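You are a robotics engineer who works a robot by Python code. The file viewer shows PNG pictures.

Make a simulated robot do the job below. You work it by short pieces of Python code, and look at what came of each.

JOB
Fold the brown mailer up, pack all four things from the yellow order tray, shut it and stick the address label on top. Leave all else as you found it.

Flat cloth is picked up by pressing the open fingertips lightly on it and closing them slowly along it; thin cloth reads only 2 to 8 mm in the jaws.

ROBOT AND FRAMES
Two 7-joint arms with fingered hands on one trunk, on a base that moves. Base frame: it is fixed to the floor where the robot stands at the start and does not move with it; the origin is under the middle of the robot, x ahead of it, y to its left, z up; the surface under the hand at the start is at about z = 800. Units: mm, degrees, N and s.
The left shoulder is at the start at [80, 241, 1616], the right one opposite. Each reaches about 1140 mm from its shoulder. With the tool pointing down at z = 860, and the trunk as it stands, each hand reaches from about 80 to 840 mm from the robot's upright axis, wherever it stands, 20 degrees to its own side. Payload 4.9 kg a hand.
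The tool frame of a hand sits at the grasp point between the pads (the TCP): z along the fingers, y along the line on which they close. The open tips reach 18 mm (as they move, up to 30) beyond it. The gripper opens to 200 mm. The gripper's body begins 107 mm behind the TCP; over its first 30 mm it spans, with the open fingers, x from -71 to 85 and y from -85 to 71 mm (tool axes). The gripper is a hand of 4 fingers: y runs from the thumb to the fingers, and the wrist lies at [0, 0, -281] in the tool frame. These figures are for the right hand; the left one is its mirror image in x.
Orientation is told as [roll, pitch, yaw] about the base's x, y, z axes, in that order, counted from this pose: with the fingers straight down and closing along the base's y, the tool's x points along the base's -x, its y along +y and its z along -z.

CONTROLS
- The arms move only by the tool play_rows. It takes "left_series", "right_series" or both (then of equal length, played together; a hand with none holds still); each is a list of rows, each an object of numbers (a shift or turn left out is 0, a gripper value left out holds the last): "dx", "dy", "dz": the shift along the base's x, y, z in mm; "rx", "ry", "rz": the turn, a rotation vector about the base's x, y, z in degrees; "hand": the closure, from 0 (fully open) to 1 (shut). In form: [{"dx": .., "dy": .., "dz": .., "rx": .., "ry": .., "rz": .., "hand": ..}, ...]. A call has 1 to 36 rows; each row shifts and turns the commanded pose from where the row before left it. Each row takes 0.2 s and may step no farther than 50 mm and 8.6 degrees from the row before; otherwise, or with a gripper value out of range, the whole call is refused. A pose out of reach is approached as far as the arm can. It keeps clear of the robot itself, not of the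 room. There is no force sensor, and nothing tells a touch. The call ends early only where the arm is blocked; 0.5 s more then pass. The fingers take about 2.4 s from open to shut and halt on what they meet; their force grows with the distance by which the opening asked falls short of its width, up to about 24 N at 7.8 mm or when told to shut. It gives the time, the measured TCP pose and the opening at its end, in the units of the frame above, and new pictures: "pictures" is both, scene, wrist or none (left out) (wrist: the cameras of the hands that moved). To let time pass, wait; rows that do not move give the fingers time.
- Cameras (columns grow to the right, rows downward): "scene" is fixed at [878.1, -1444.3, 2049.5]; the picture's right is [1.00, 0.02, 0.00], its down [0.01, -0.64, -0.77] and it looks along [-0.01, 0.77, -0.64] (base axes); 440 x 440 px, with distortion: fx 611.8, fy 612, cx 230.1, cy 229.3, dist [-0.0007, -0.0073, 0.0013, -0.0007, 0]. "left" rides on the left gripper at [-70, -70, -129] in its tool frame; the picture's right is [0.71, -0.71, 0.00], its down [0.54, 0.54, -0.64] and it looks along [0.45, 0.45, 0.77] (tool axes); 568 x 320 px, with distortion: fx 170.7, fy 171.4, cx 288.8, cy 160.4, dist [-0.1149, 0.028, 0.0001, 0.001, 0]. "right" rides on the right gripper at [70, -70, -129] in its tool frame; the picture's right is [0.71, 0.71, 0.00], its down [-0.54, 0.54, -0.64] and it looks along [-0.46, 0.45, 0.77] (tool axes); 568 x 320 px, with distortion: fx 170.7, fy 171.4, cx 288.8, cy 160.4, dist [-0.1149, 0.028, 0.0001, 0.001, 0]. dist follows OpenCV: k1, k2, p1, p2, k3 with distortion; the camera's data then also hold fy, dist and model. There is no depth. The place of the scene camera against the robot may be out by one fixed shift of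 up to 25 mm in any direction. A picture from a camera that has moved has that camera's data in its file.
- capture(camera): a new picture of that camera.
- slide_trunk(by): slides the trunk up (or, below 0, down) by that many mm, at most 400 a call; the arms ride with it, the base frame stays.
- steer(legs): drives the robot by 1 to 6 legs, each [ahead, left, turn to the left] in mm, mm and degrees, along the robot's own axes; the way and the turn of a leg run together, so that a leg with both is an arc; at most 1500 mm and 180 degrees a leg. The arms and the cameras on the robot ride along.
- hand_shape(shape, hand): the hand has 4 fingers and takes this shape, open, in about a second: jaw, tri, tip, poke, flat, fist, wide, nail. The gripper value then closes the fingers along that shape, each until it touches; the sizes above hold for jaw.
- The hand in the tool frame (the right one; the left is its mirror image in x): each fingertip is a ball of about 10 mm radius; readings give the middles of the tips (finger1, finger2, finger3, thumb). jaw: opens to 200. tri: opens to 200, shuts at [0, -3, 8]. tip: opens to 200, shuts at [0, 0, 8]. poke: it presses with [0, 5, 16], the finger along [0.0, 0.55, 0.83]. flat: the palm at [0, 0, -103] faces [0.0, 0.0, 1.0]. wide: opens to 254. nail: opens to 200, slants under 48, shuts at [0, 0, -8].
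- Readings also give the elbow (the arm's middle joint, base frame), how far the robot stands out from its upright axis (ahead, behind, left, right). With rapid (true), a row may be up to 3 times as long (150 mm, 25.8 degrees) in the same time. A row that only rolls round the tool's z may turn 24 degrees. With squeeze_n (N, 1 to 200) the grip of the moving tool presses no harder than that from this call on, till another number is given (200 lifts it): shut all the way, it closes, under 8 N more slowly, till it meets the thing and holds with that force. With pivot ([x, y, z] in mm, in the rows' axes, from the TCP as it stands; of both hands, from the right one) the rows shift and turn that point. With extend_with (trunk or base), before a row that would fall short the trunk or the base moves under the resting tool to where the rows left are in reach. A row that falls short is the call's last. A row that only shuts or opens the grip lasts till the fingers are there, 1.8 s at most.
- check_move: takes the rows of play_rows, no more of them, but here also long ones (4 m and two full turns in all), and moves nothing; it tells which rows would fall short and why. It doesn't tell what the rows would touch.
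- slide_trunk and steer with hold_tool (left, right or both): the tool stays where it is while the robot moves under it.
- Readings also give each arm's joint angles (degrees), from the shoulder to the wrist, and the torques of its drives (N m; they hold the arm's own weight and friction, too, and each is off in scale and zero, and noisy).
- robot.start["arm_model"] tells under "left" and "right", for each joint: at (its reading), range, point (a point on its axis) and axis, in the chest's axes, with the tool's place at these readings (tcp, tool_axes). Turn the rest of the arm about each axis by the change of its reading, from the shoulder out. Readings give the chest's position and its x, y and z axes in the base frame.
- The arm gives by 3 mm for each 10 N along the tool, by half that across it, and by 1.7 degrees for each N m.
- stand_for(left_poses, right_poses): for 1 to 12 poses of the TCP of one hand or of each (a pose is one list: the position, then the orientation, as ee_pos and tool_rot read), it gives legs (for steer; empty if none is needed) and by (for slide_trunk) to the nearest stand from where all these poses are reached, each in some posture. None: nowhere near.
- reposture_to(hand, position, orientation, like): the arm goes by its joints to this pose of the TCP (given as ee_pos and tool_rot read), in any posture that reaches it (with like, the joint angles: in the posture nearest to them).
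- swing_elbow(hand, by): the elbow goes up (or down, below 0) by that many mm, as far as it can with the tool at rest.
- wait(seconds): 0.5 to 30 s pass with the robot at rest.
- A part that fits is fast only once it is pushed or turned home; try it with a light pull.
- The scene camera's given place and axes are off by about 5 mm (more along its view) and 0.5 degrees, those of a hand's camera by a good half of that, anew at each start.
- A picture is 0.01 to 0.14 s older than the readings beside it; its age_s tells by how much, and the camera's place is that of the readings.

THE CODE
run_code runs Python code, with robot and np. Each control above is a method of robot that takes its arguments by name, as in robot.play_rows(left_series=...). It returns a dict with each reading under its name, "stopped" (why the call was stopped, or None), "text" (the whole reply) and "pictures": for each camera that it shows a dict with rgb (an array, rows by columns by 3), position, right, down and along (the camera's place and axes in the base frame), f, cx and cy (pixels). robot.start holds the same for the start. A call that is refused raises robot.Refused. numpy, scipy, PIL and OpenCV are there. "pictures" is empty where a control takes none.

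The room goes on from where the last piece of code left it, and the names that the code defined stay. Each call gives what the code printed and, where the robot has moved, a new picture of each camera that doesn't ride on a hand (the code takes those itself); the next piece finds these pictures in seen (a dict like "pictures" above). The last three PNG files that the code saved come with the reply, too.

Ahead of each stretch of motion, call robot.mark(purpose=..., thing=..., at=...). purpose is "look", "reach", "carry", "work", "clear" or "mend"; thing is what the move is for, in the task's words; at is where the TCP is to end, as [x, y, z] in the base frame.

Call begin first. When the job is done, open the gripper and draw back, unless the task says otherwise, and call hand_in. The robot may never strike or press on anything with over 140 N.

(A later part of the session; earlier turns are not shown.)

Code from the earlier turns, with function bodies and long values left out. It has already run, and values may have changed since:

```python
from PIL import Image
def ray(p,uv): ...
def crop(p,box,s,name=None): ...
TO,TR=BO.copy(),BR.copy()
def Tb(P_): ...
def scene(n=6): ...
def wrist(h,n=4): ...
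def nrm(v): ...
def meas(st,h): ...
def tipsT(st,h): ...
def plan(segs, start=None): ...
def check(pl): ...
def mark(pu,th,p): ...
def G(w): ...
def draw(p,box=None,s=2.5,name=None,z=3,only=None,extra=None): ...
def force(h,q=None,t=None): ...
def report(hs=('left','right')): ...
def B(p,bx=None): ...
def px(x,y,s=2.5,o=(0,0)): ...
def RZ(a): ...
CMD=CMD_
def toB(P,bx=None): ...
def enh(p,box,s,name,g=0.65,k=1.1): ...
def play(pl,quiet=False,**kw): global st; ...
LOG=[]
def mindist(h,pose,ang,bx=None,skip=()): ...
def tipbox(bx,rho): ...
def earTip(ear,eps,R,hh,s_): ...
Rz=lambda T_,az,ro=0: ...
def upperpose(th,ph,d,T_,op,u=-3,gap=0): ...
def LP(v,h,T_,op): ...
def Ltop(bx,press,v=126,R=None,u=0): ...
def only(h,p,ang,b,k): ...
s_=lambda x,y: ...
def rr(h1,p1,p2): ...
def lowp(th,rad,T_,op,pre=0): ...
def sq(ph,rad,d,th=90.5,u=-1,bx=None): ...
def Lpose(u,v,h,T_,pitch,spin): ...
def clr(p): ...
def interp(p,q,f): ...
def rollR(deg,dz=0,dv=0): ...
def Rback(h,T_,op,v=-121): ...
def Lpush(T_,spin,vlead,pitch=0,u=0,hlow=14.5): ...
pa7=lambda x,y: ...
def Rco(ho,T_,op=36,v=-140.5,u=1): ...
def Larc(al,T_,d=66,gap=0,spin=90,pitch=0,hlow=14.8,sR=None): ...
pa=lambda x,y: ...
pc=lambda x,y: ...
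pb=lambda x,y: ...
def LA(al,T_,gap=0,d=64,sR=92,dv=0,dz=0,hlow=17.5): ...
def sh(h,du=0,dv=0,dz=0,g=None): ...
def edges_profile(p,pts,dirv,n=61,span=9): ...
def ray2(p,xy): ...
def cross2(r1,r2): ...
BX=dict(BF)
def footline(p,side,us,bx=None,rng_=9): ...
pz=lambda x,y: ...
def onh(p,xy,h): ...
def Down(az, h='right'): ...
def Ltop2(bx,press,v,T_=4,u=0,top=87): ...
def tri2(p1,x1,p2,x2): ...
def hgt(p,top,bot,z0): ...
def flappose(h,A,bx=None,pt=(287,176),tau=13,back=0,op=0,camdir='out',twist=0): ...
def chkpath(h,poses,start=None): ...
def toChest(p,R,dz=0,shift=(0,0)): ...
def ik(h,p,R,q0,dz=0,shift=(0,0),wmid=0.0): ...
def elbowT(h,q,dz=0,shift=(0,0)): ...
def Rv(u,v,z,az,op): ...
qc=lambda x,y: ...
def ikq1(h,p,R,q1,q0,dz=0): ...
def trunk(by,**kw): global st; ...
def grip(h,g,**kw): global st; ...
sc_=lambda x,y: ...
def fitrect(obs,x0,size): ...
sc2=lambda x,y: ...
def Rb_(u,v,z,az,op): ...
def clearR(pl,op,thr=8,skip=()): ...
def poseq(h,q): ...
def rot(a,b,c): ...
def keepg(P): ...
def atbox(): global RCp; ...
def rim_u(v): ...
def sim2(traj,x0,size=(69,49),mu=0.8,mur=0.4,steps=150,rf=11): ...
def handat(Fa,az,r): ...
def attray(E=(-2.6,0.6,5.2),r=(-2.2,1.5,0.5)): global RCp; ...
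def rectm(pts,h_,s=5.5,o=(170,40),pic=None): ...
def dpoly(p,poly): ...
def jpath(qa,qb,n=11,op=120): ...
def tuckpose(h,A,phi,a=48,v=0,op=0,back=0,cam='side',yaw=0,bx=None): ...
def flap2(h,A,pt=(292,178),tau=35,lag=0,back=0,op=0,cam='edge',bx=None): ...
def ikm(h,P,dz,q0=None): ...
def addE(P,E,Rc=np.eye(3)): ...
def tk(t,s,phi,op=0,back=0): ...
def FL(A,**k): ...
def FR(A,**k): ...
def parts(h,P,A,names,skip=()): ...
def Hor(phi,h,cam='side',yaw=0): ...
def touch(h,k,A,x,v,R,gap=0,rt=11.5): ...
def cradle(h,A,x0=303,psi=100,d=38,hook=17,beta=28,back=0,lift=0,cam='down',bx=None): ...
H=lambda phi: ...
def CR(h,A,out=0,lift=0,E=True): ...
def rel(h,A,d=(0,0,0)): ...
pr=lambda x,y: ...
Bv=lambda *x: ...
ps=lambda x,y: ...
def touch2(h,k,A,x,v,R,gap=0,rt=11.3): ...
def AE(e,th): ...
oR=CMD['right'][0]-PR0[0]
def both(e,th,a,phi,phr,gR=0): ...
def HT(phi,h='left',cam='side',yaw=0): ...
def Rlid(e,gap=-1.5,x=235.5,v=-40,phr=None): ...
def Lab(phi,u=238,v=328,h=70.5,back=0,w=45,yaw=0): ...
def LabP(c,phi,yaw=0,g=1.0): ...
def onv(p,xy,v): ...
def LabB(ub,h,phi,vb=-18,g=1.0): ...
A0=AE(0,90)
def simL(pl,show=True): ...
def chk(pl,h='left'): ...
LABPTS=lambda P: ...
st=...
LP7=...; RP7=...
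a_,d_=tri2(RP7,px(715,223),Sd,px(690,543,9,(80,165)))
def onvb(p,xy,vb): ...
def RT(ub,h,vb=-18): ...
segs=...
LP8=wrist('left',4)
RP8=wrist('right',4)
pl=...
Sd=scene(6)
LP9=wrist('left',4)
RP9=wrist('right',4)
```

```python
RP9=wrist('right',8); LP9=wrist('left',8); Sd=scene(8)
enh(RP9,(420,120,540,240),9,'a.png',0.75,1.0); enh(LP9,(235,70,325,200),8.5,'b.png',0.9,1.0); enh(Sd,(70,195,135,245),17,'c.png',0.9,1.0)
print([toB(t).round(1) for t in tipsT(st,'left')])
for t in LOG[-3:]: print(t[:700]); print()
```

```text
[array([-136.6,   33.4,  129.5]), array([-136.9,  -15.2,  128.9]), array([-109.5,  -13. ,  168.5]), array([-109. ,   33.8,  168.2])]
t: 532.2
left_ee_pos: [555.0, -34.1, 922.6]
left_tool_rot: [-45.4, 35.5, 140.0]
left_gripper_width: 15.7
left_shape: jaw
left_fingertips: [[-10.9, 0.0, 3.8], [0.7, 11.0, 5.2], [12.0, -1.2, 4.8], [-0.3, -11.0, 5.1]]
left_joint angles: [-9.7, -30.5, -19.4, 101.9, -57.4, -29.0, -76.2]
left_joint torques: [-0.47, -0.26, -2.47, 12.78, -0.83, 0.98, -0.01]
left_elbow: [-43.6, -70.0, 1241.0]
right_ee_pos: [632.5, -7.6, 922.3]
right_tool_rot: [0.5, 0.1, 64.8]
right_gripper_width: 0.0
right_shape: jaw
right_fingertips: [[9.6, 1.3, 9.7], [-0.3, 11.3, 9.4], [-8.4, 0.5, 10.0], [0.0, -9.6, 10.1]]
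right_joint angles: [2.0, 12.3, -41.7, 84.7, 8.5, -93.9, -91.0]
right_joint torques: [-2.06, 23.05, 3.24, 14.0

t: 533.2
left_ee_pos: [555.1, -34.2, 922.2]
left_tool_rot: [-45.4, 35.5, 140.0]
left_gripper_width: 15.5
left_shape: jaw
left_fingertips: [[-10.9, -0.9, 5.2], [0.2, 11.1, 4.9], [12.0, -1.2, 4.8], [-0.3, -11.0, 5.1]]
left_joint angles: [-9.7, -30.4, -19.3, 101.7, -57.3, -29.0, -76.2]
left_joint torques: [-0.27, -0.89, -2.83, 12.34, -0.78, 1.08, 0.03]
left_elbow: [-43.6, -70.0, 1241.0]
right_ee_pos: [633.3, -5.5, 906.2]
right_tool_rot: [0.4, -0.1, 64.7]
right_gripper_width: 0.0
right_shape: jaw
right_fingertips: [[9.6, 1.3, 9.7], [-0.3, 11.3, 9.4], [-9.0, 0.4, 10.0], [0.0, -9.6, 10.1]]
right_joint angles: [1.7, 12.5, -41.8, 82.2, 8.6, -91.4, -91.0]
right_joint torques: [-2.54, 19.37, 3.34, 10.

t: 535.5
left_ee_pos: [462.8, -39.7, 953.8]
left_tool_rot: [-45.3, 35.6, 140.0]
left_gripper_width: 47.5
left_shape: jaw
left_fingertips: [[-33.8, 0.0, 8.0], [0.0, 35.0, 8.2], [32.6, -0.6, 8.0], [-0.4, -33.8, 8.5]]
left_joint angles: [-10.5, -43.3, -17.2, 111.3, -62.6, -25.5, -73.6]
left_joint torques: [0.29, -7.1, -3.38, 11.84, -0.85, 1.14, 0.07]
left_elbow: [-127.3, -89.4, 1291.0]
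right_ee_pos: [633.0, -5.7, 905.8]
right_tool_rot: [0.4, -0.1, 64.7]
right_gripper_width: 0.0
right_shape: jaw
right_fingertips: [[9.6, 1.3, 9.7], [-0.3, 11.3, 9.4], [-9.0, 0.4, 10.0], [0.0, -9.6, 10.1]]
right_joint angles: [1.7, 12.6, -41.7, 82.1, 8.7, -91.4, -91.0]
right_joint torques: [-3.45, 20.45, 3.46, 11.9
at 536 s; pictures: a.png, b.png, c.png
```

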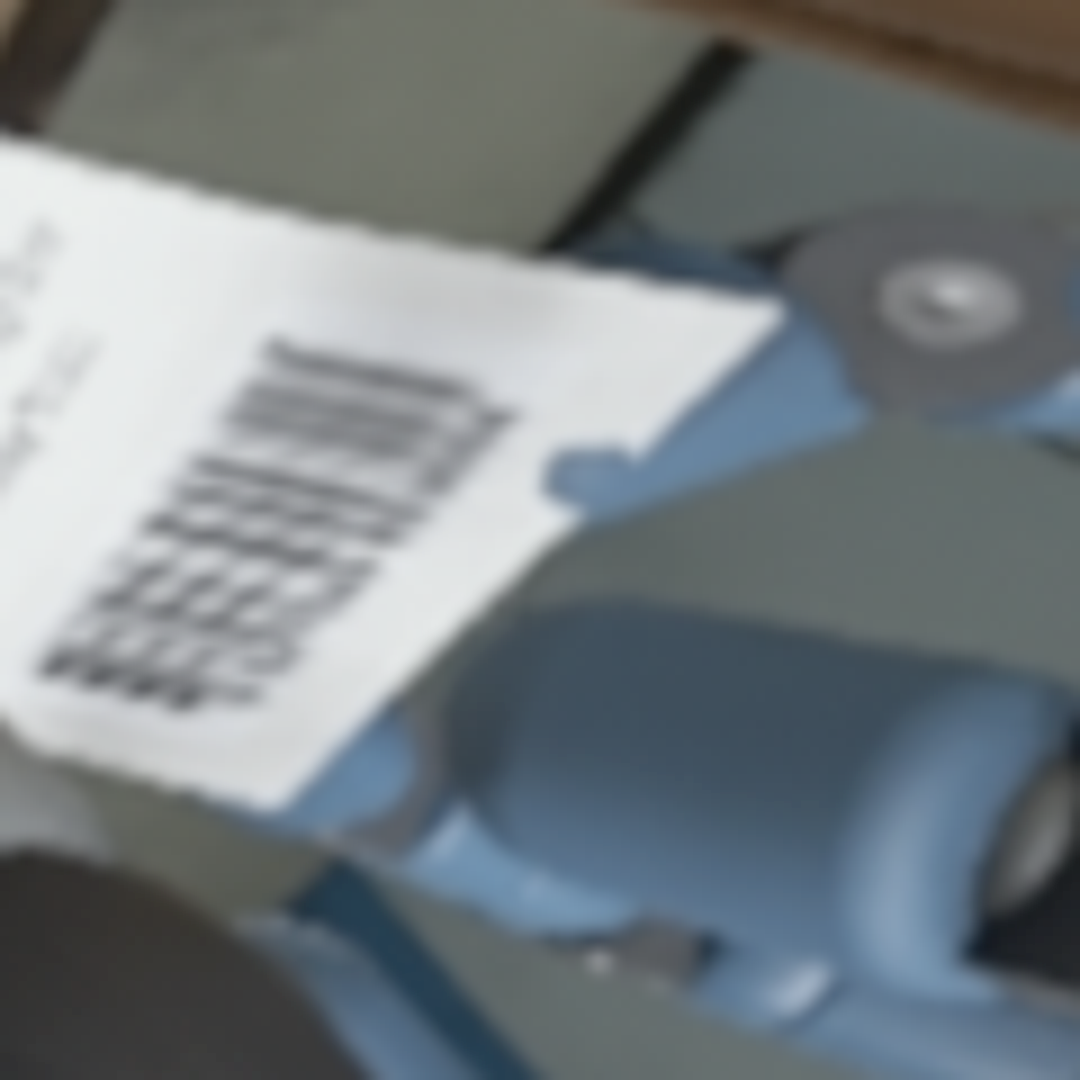

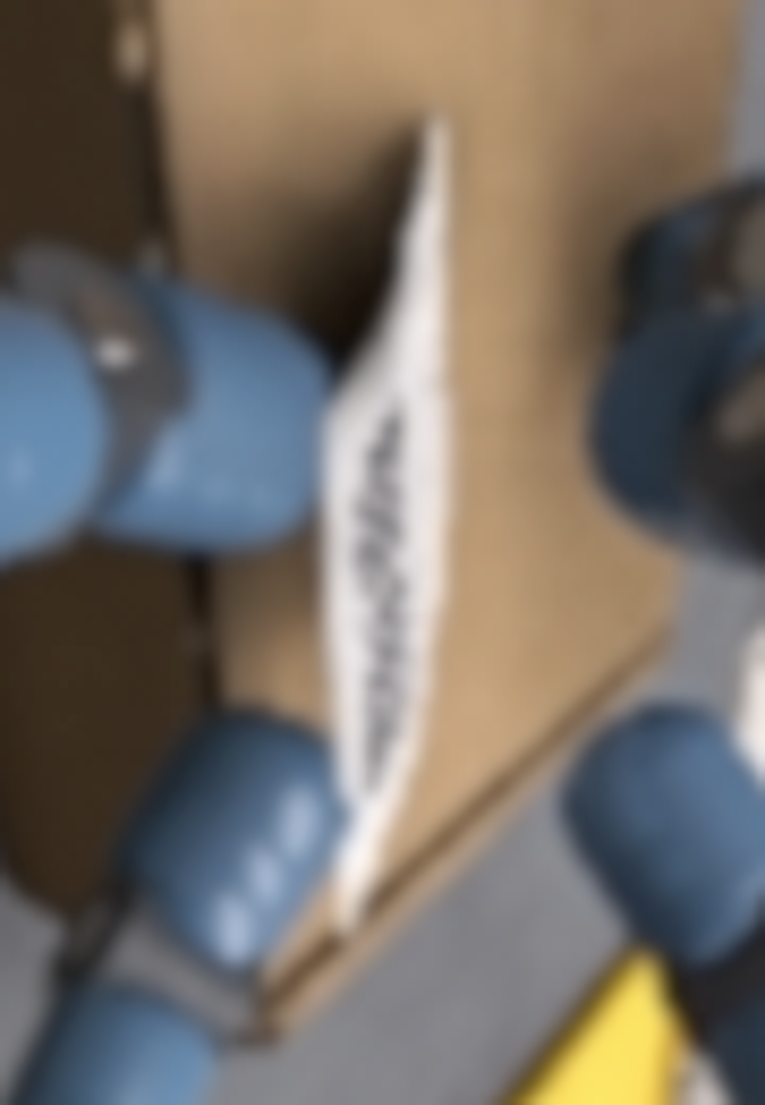

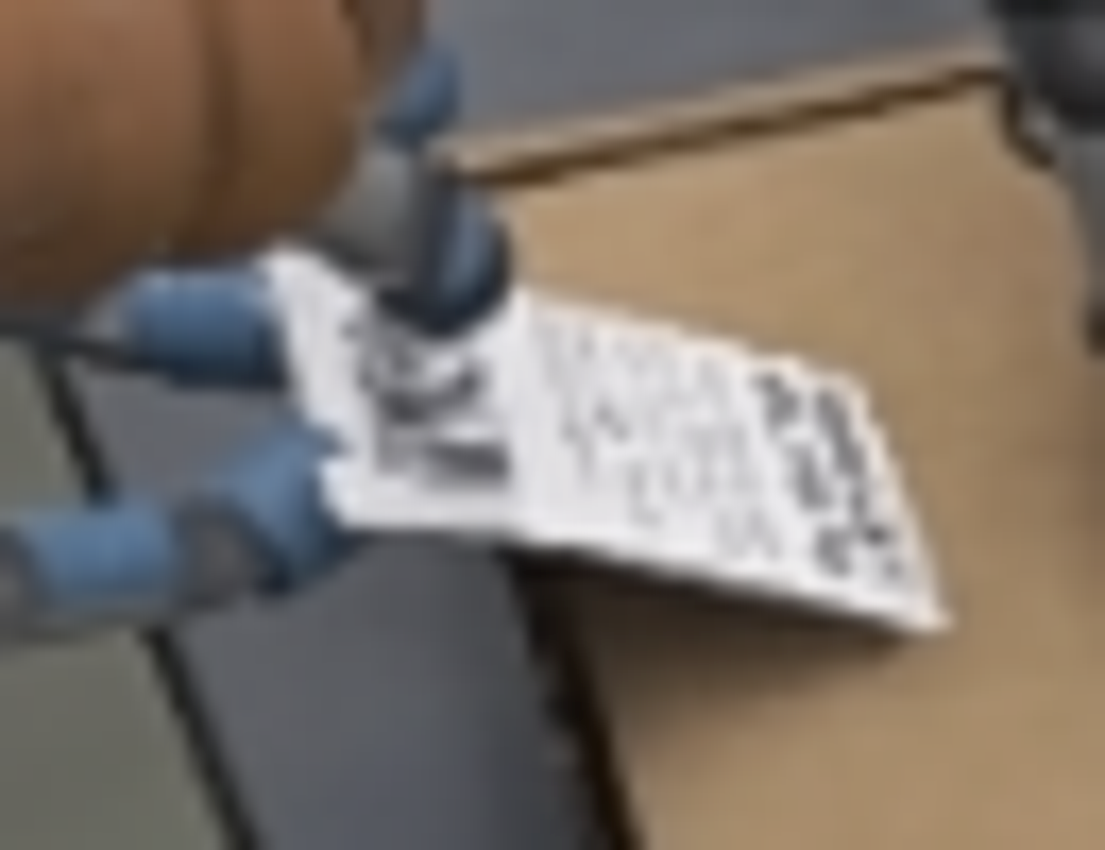

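```python
oR9=(420,120); oL9=(235,70); oS9=(70,195)
def t3(nm,obs):
    A=np.zeros((3,3)); b=np.zeros(3); L=[]
    for p,xy in obs:
        c=Tb(p['position']); d=nrm(ray(p,xy)[0]@TR); M=np.eye(3)-np.outer(d,d); w=1/np.linalg.norm(c-np.array([-150,40,100]))**2*(p['f'] if np.isscalar(p['f']) else p['f'][0])**2; A+=M*w; b+=M@c*w; L.append((c,M))
    X=np.linalg.solve(A,b); print(nm,toB(X).round(1),[round(float(np.linalg.norm(M@(X-c))),1) for c,M in L]); return X
NR=t3('NR',[(RP9,px(785,305,9,oR9)),(LP9,px(345,940,8.5,oL9)),(Sd,px(340,525,17,oS9))])
NL=t3('NL',[(RP9,px(280,810,9,oR9)),(LP9,px(325,405,8.5,oL9)),(Sd,px(258,255,17,oS9))])
FR=t3('FR',[(RP9,px(918,304)),(Sd,px(948,628,17,oS9))])
FL=t3('FL',[(LP9,px(440,115,8.5,oL9)),(Sd,px(858,375,17,oS9))])
PK=t3('poke',[(RP9,px(590,478,9,oR9)),(LP9,px(352,815,8.5,oL9)),(Sd,px(335,445,17,oS9))])
print('edge S',[onvb(Sd,px(*c,17,oS9),v).round(1) for c,v in [((340,525),-36),((510,538),-36),((700,575),-36),((948,628),-36)]])
print('edge L',[onvb(LP9,px(*c,8.5,oL9),40).round(1) for c in [(325,405),(360,350),(392,285),(405,210),(430,120)]])
print('lid corners by R',[toB(onh(RP9,px(*c),85.5)).round(1) for c in [(617,30),(1188,47)]])
```

```text
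NR [-133.   -38.4  135.4] [0.3, 0.5, 0.8]
NL [-133.4   39.6  137.3] [0.8, 1.6, 1.3]
FR [-33.1 -38.4  81.6] [0.2, 1.7]
FL [-33.9  38.5  82.1] [0.1, 0.5]
poke [-130.7  -17.3  136.2] [0.4, 0.7, 1.0]
edge S [array([-133.2,  -36. ,  132.5]), array([-105.7,  -36. ,  121.9]), array([-74.9, -36. , 105. ]), array([-33.9, -36. ,  81.4])]
edge L [array([-131.2,   40. ,  136.5]), array([-118.5,   40. ,  131.1]), array([-101.3,   40. ,  122.7]), array([-78.7,  40. , 107.9]), array([-41.8,  40. ,  85.6])]
lid corners by R [array([  73. , -126.3,   85.5]), array([ -89.3, -122.3,   85.5])]
at 536 s; pictures: none, as the robot has not moved
```

```python
BXold=dict(BX); d=Bv(-9,-2.6,0); BX['u']+=d[0]; BX['v']+=d[1]
draw(Sd,(80,165,200,285),9,'a.png',z=1.5,only=['lid','oR','front','sL']); draw(RP9,name='b.png',z=1.5,only=['lid','sR','front']); draw(LP9,name='c.png',z=1.5,only=['lid','front'])
for X in (NR,NL,FR,FL): print(toB(X).round(1))
p0,R0,g0=CMD['left']; print(toB(p0+R0[:,2]*4),toB(meas(st,'right')[0]))
for f in (0.25,0.5,0.75,1):
    P=(p0+Bv(71,-18,-25)*f,R0,g0); print(f,mindist('left',P,A0,BX),rr(0,P,RT(42,124,-15)),rr(0,P,RT(40,104,-15)))
```

```text
[-124.   -35.8  135.4]
[-124.4   42.2  137.3]
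[-24.1 -35.8  81.6]
[-24.9  41.1  82.1]
[-116.    12.6  150. ] [ 51.  -14.8 105.8]
0.25 (32.0, 'f1tip', 'front') (57.1, 'thtip', 'f20') (54.1, 'thtip', 'f20')
0.5 (21.9, 'f1tip', 'lid') (41.4, 'thtip', 'f20') (36.1, 'thtip', 'f20')
0.75 (14.4, 'f1tip', 'lid') (27.4, 'th2', 'f20') (19.5, 'thtip', 'f20')
1 (8.2, 'f1tip', 'lid') (13.4, 'th1', 'f20') (5.3, 'th2', 'f20')
at 536 s; pictures: a.png, b.png, c.png
```

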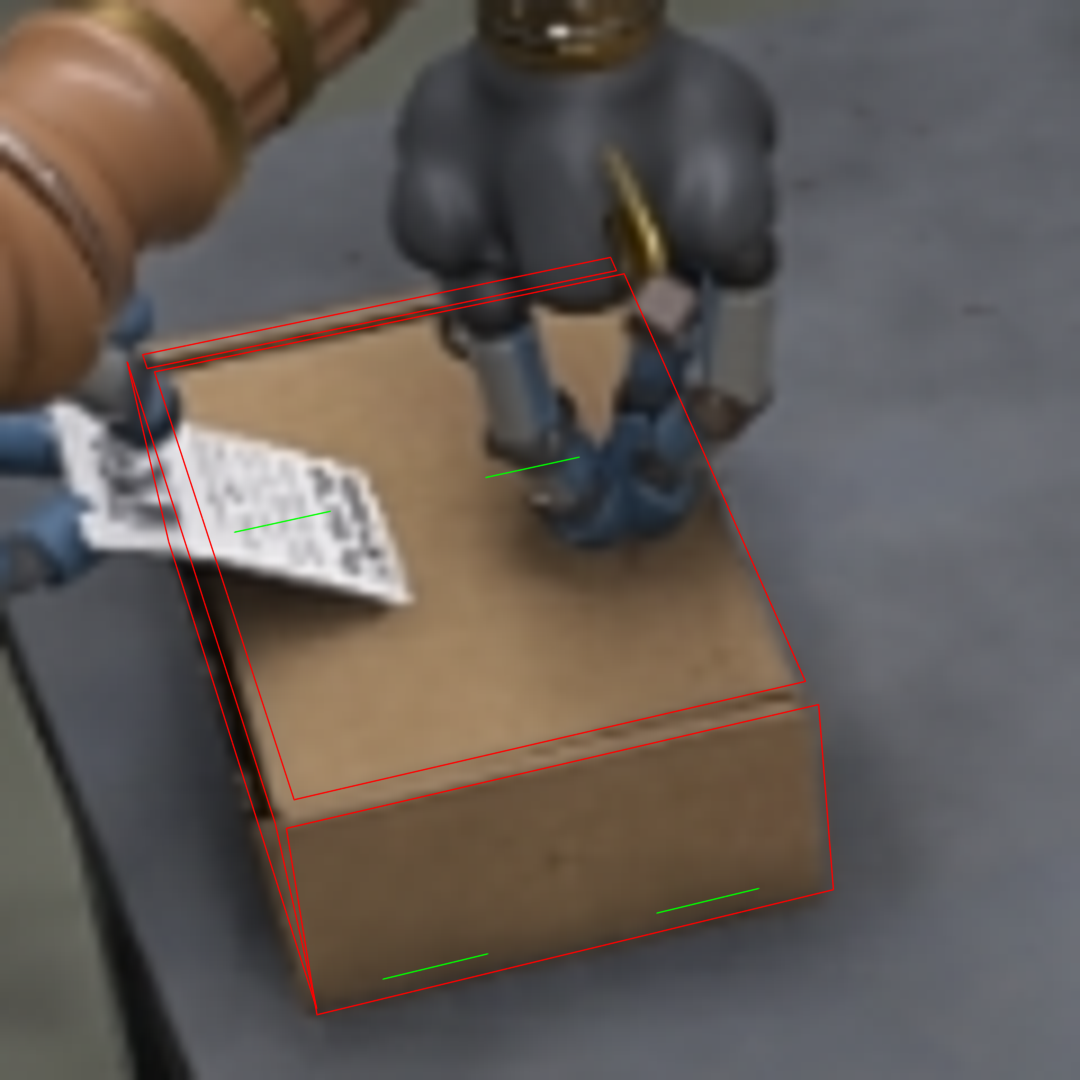

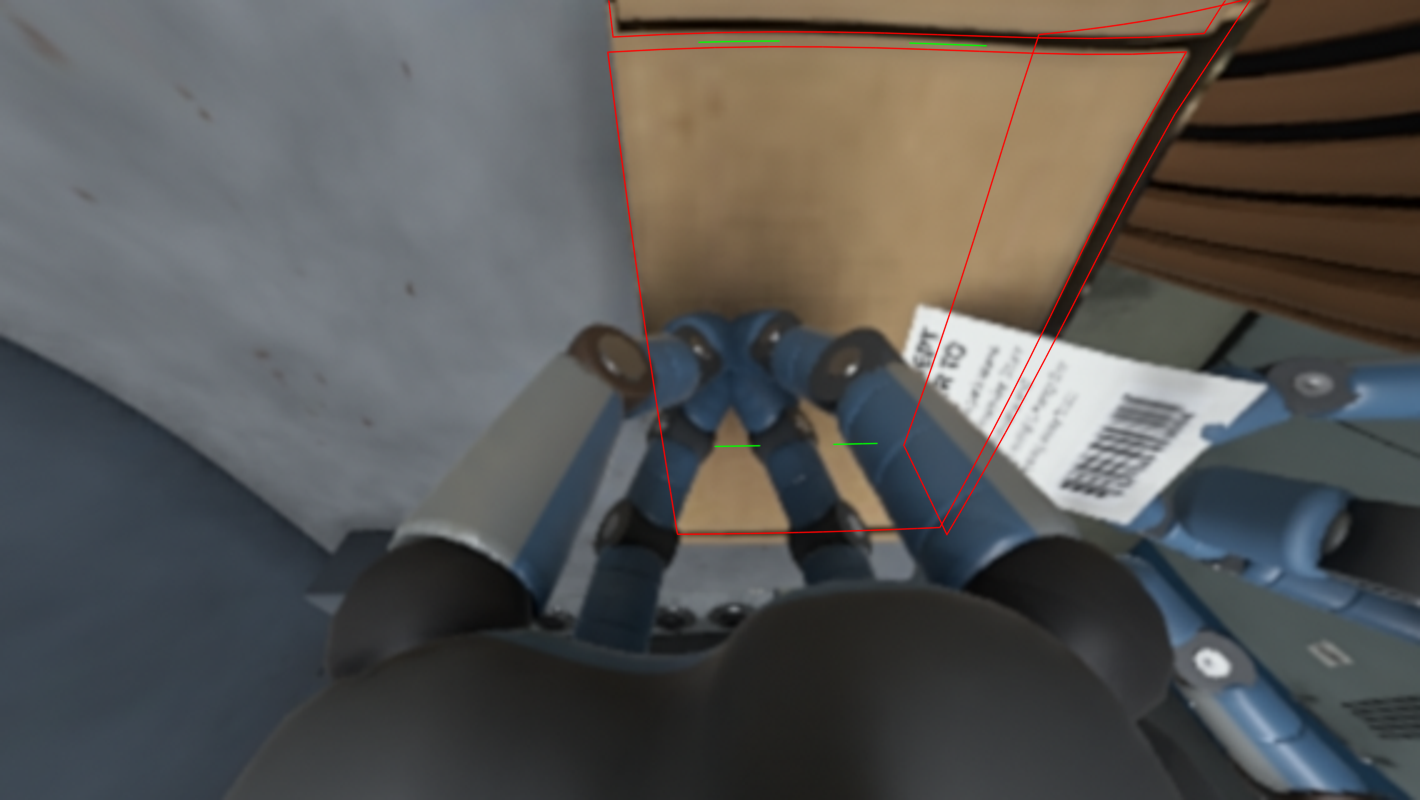

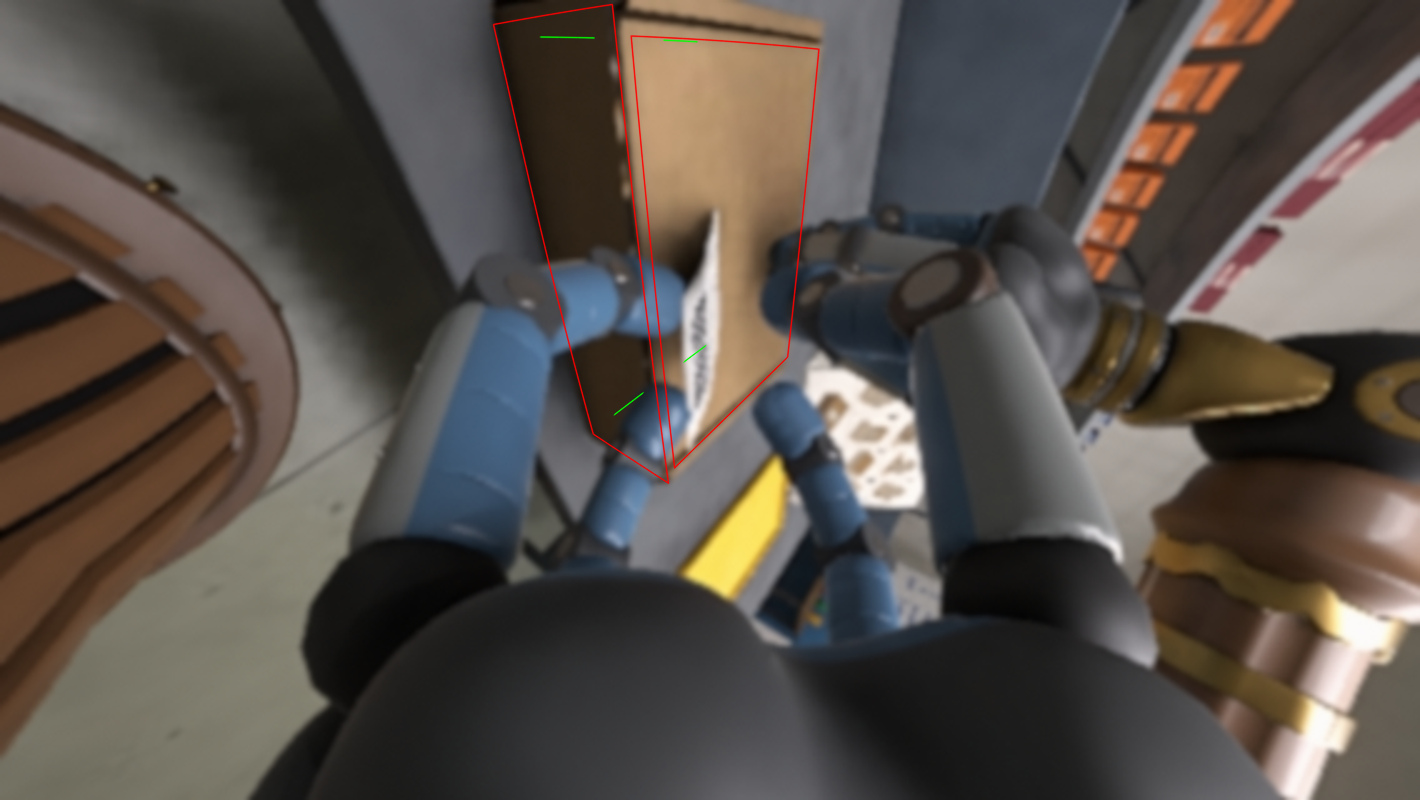

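```python
d=Bv(-1.5,0,0); BX['u']+=d[0]; BX['v']+=d[1]
pA=p0.copy(); DL=Bv(68,-17,-24)
pl=plan([dict(left=(pA+DL*0.1,R0,g0),right=RT(52,122,-15),v=10),dict(left=(pA+DL*0.55,R0,g0),right=RT(50,130,-15),v=9)]); check(pl)
mark('mend','address label',pA+DL); play(pl)
Sd=scene(6); LP10=wrist('left',4); RP10=wrist('right',4)
enh(Sd,(80,165,200,285),9,'a.png',0.8); enh(LP10,(160,20,410,240),4.5,'b.png',0.85,1.0); draw(RP10,name='c.png',z=1.5,only=['lid'])
```

```text
left 6 rows: every row is in reach
left fingertips at the last pose, as now bent (base frame): [[487.0, -16.0, 916.0], [504.0, -60.0, 916.0], [528.0, -50.0, 954.0], [513.0, -6.0, 954.0]]
right 6 rows: every row is in reach
right fingertips at the last pose, as now bent (base frame): [[626.0, -15.0, 921.0], [621.0, -2.0, 921.0], [634.0, 2.0, 921.0], [640.0, -11.0, 921.0]]
left pos [-193.9   52.6  140.3] err [-0.6 -0.3  1.2] rot [-0.1 -0.2  0.1] w 46.9 F [ 1.1 -0.1 -0.9] 
   q [-10.8, -37.9, -17.6, 107.8, -59.7, -27.3, -75.2] tips [[-33.8, 0.0, 8.0], [-0.2, 33.1, 6.9], [32.6, -0.6, 8.0], [-0.4, -33.8, 8.5]]
right pos [-64.9  25.6 130.5] err [-1.3  2.2 -5.7] rot [ 0.3  2.  -0.5] w 0.0 F [-0.2 -0.5  1.3] 
   q [2.0, 12.0, -41.6, 86.2, 8.3, -95.1, -91.0] tips [[9.6, 1.3, 9.7], [-0.3, 11.3, 9.4], [-9.0, 0.4, 10.0], [0.0, -9.6, 10.1]]
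at 538 s; pictures: scene, a.png, b.png, c.png
```

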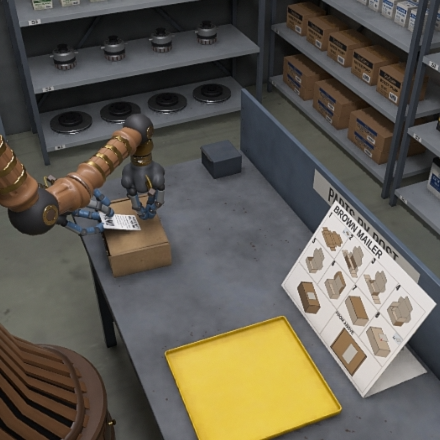

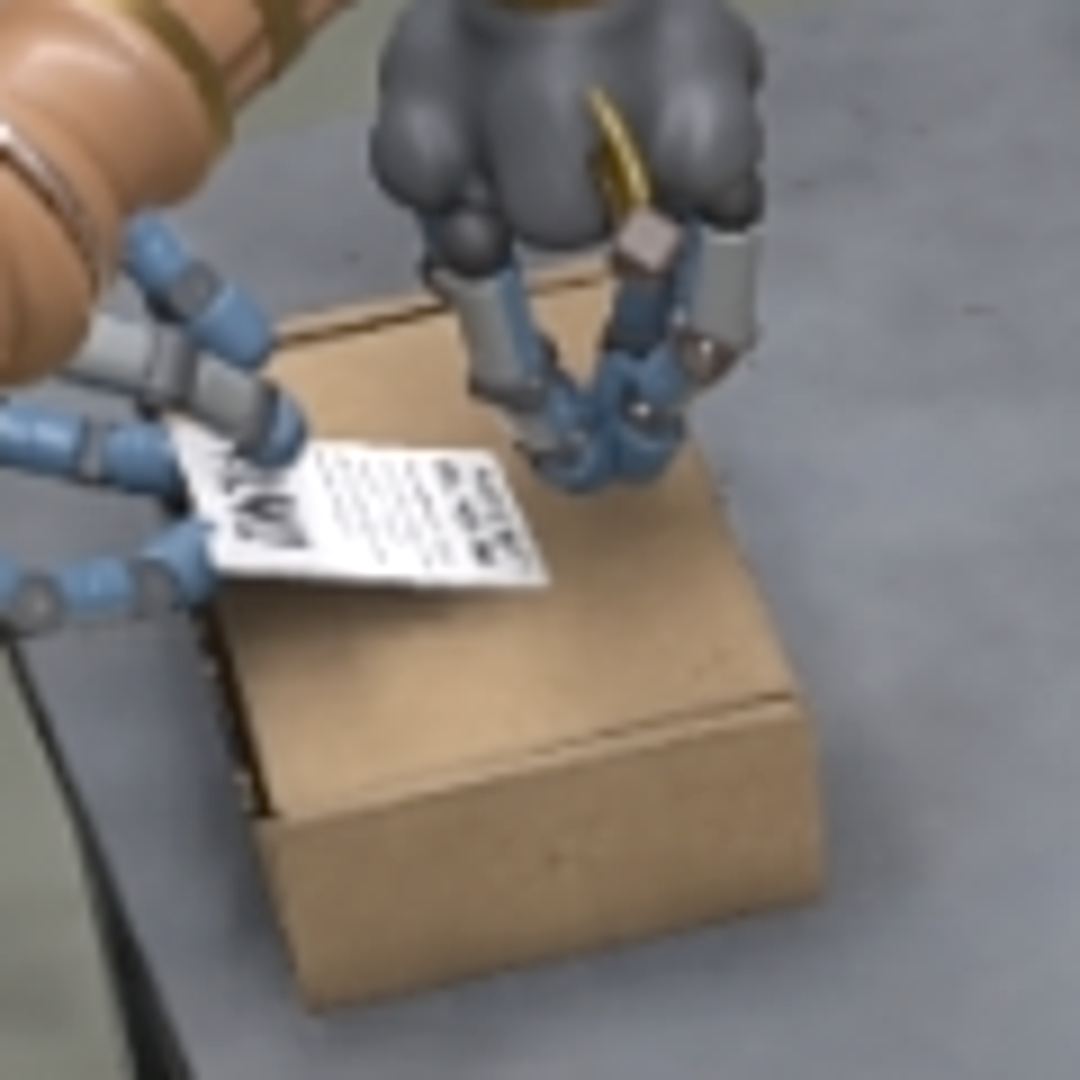

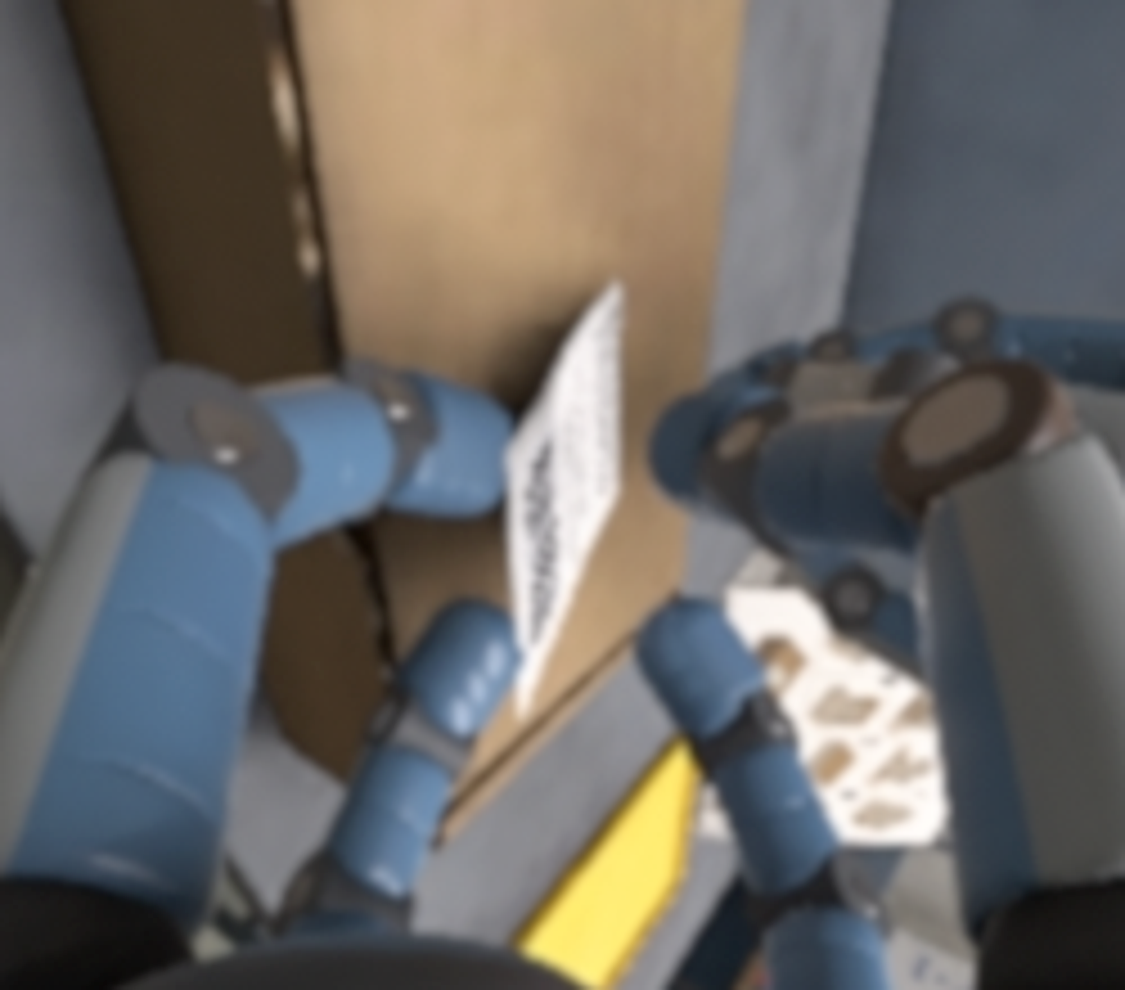

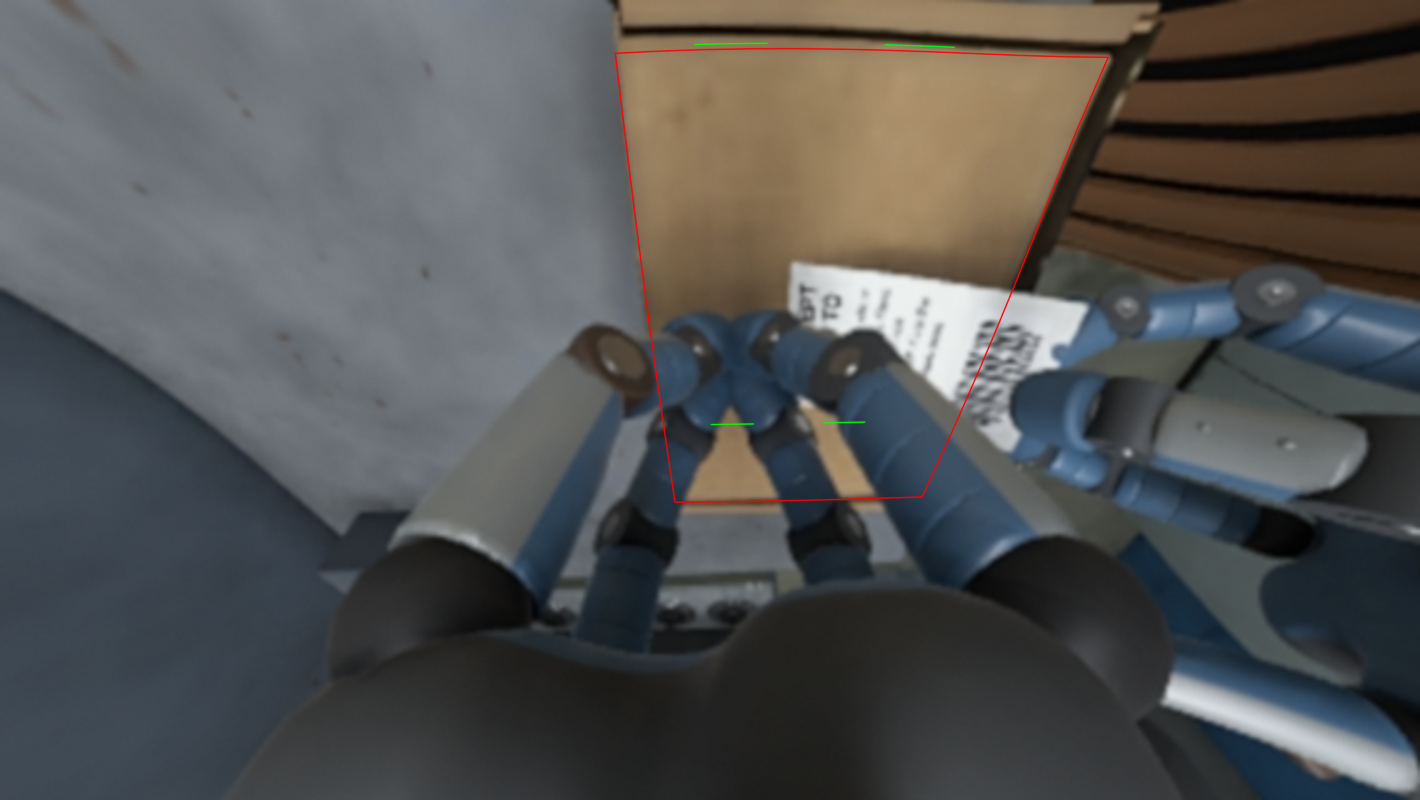

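```python
LP10=wrist('left',8)
bx_=(255,75,310,195)
def en(p,box,s,g=0.9): return np.clip((np.array(crop(p,box,s))/255.)**g*255,0,255).astype(np.uint8)
Image.fromarray(np.hstack([en(LP9,bx_,9),en(LP10,bx_,9)])).save('a.png')
RP10=wrist('right',8); enh(RP10,(380,100,470,200),11,'b.png',0.8,1.0)
print('edge S',[onvb(Sd,px(*c,9,(80,165)),-45).round(1) for c in [(217,570),(310,578),(410,584),(550,585)]])
print('edge L',[onvb(LP10,px(*c,4.5,(160,20)),33).round(1) for c in [(508,452),(527,420),(548,385),(570,335),(618,280)]])
print('edge R',[onvb(RP10,px(*c),-45).round(1) for c in [(1088,304),(1000,292),(930,282),(865,270),(792,262)]])
print([toB(t).round(1) for t in tipsT(st,'left')])
```

```text
edge S [array([-85.3, -45. , 121.7]), array([-56.4, -45. , 110.1]), array([-24.7, -45. ,  98.6]), array([ 21. , -45. ,  85.2])]
edge L [array([-87.2,  33. , 126. ]), array([-74.1,  33. , 120.4]), array([-57.1,  33. , 113. ]), array([-27.5,  33. ,  98. ]), array([22.6, 33. , 80.7])]
edge R [array([-86.2, -45. , 122.3]), array([-54.8, -45. , 113.6]), array([-29.7, -45. , 105.7]), array([ -6.7, -45. ,  94.7]), array([ 22. , -45. ,  86.3])]
[array([-88. ,  26.8, 116.1]), array([-88.7, -20.4, 117.1]), array([-60.9, -19.6, 155.1]), array([-60.5,  27.2, 154.8])]
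at 538 s; pictures: a.png, b.png
```

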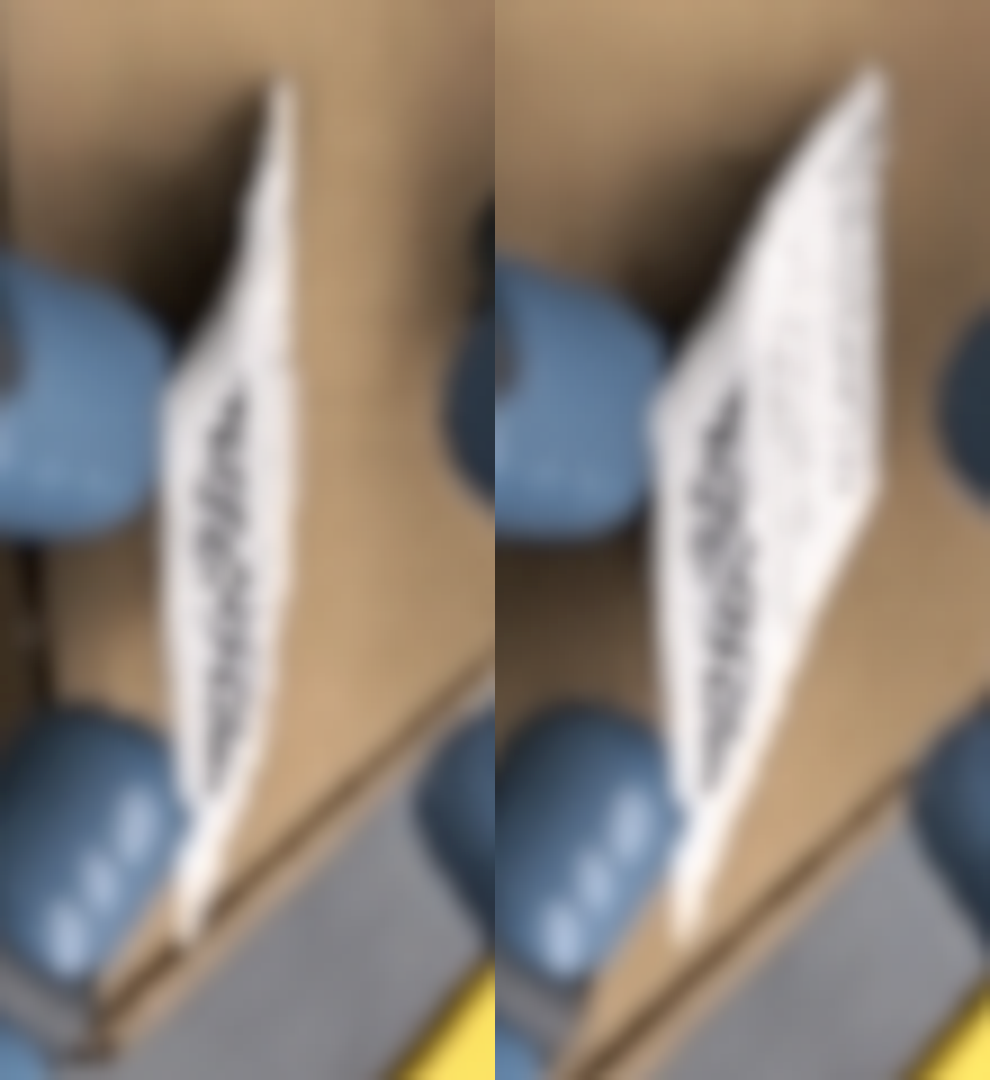

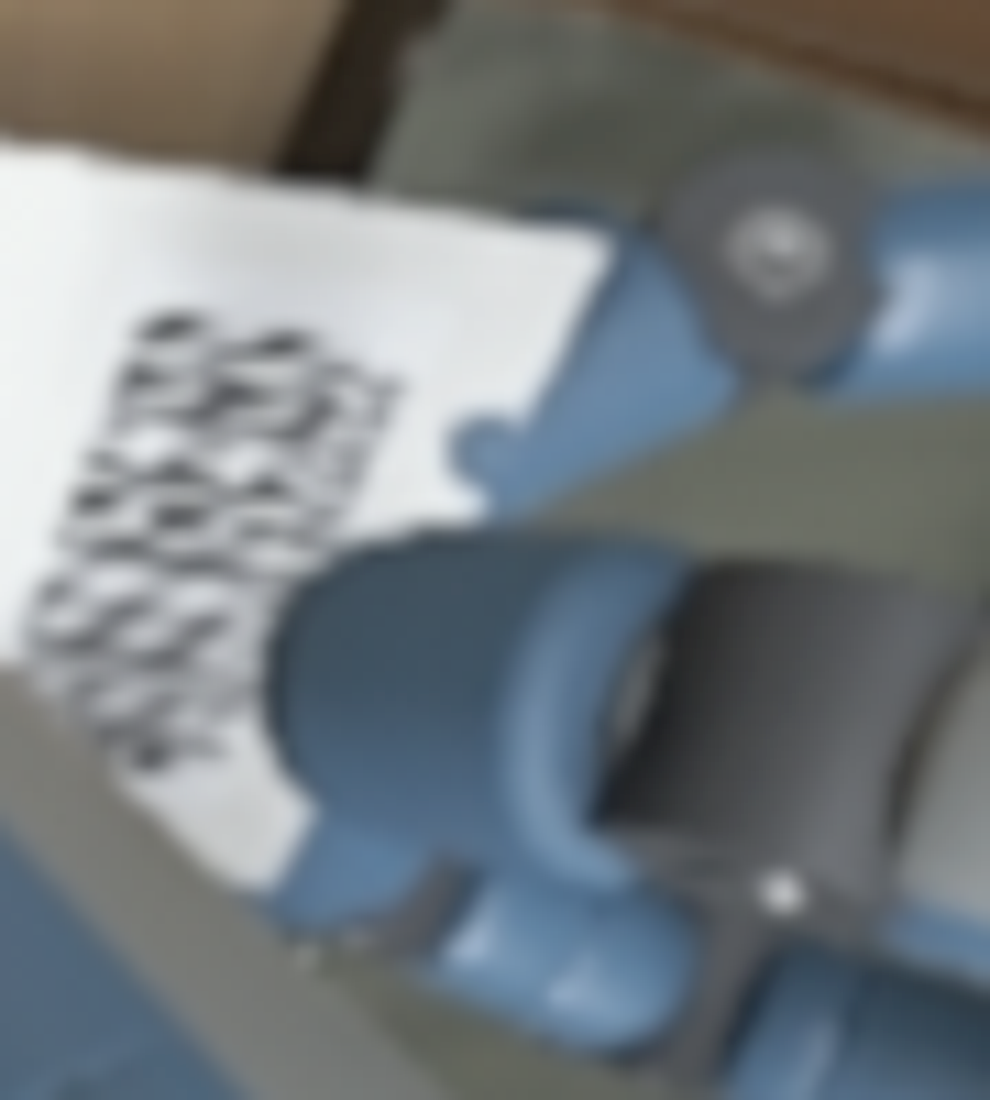

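```python
Lf=(pA+DL+Bv(0,-1,-1),R0,g0)
print(mindist('left',Lf,A0,BX),rr(0,Lf,RT(43,104,-16)))
pl=plan([dict(left=Lf,right=RT(46,122,-16),v=9)]); check(pl)
mark('mend','address label',Lf[0]); play(pl,quiet=True)
Sd=scene(6); LP11=wrist('left',4); RP11=wrist('right',4)
enh(Sd,(80,165,200,285),9,'a.png',0.8); enh(LP11,(160,20,410,240),4.5,'b.png',0.85,1.0); draw(RP11,name='c.png',z=1.5,only=['lid']); report()
```

```text
(8.2, 'f1tip', 'lid') (9.3, 'th2', 'f20')
left 4 rows: every row is in reach
left fingertips at the last pose, as now bent (base frame): [[519.0, -13.0, 904.0], [535.0, -57.0, 904.0], [560.0, -47.0, 942.0], [544.0, -4.0, 942.0]]
right 4 rows: every row is in reach
right fingertips at the last pose, as now bent (base frame): [[623.0, -17.0, 913.0], [617.0, -5.0, 913.0], [630.0, -1.0, 913.0], [636.0, -14.0, 913.0]]
left pos [-164.    41.9  127.6] err [-0.6 -0.1  0.3] rot [-0.1 -0.1  0.1] w 46.9 F [ 0.3 -0.1 -0.4] 
   q [-10.6, -33.4, -18.1, 104.2, -58.1, -28.3, -75.8] tips [[-33.8, 0.0, 8.0], [-1.2, 32.9, 8.5], [32.6, -0.6, 8.0], [-0.4, -33.8, 8.5]]
right pos [-69.1  23.8 122.4] err [-1.3  1.  -5.8] rot [ 0.3  2.  -0.5] w 0.0 F [ 0.3 -0.1  0.1] 
   q [2.1, 11.4, -41.6, 85.7, 7.9, -94.2, -91.1] tips [[9.6, 1.3, 9.7], [-0.3, 11.3, 9.4], [-9.0, 0.4, 10.0], [0.0, -9.6, 10.1]]
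at 539 s; pictures: scene, a.png, b.png, c.png
```

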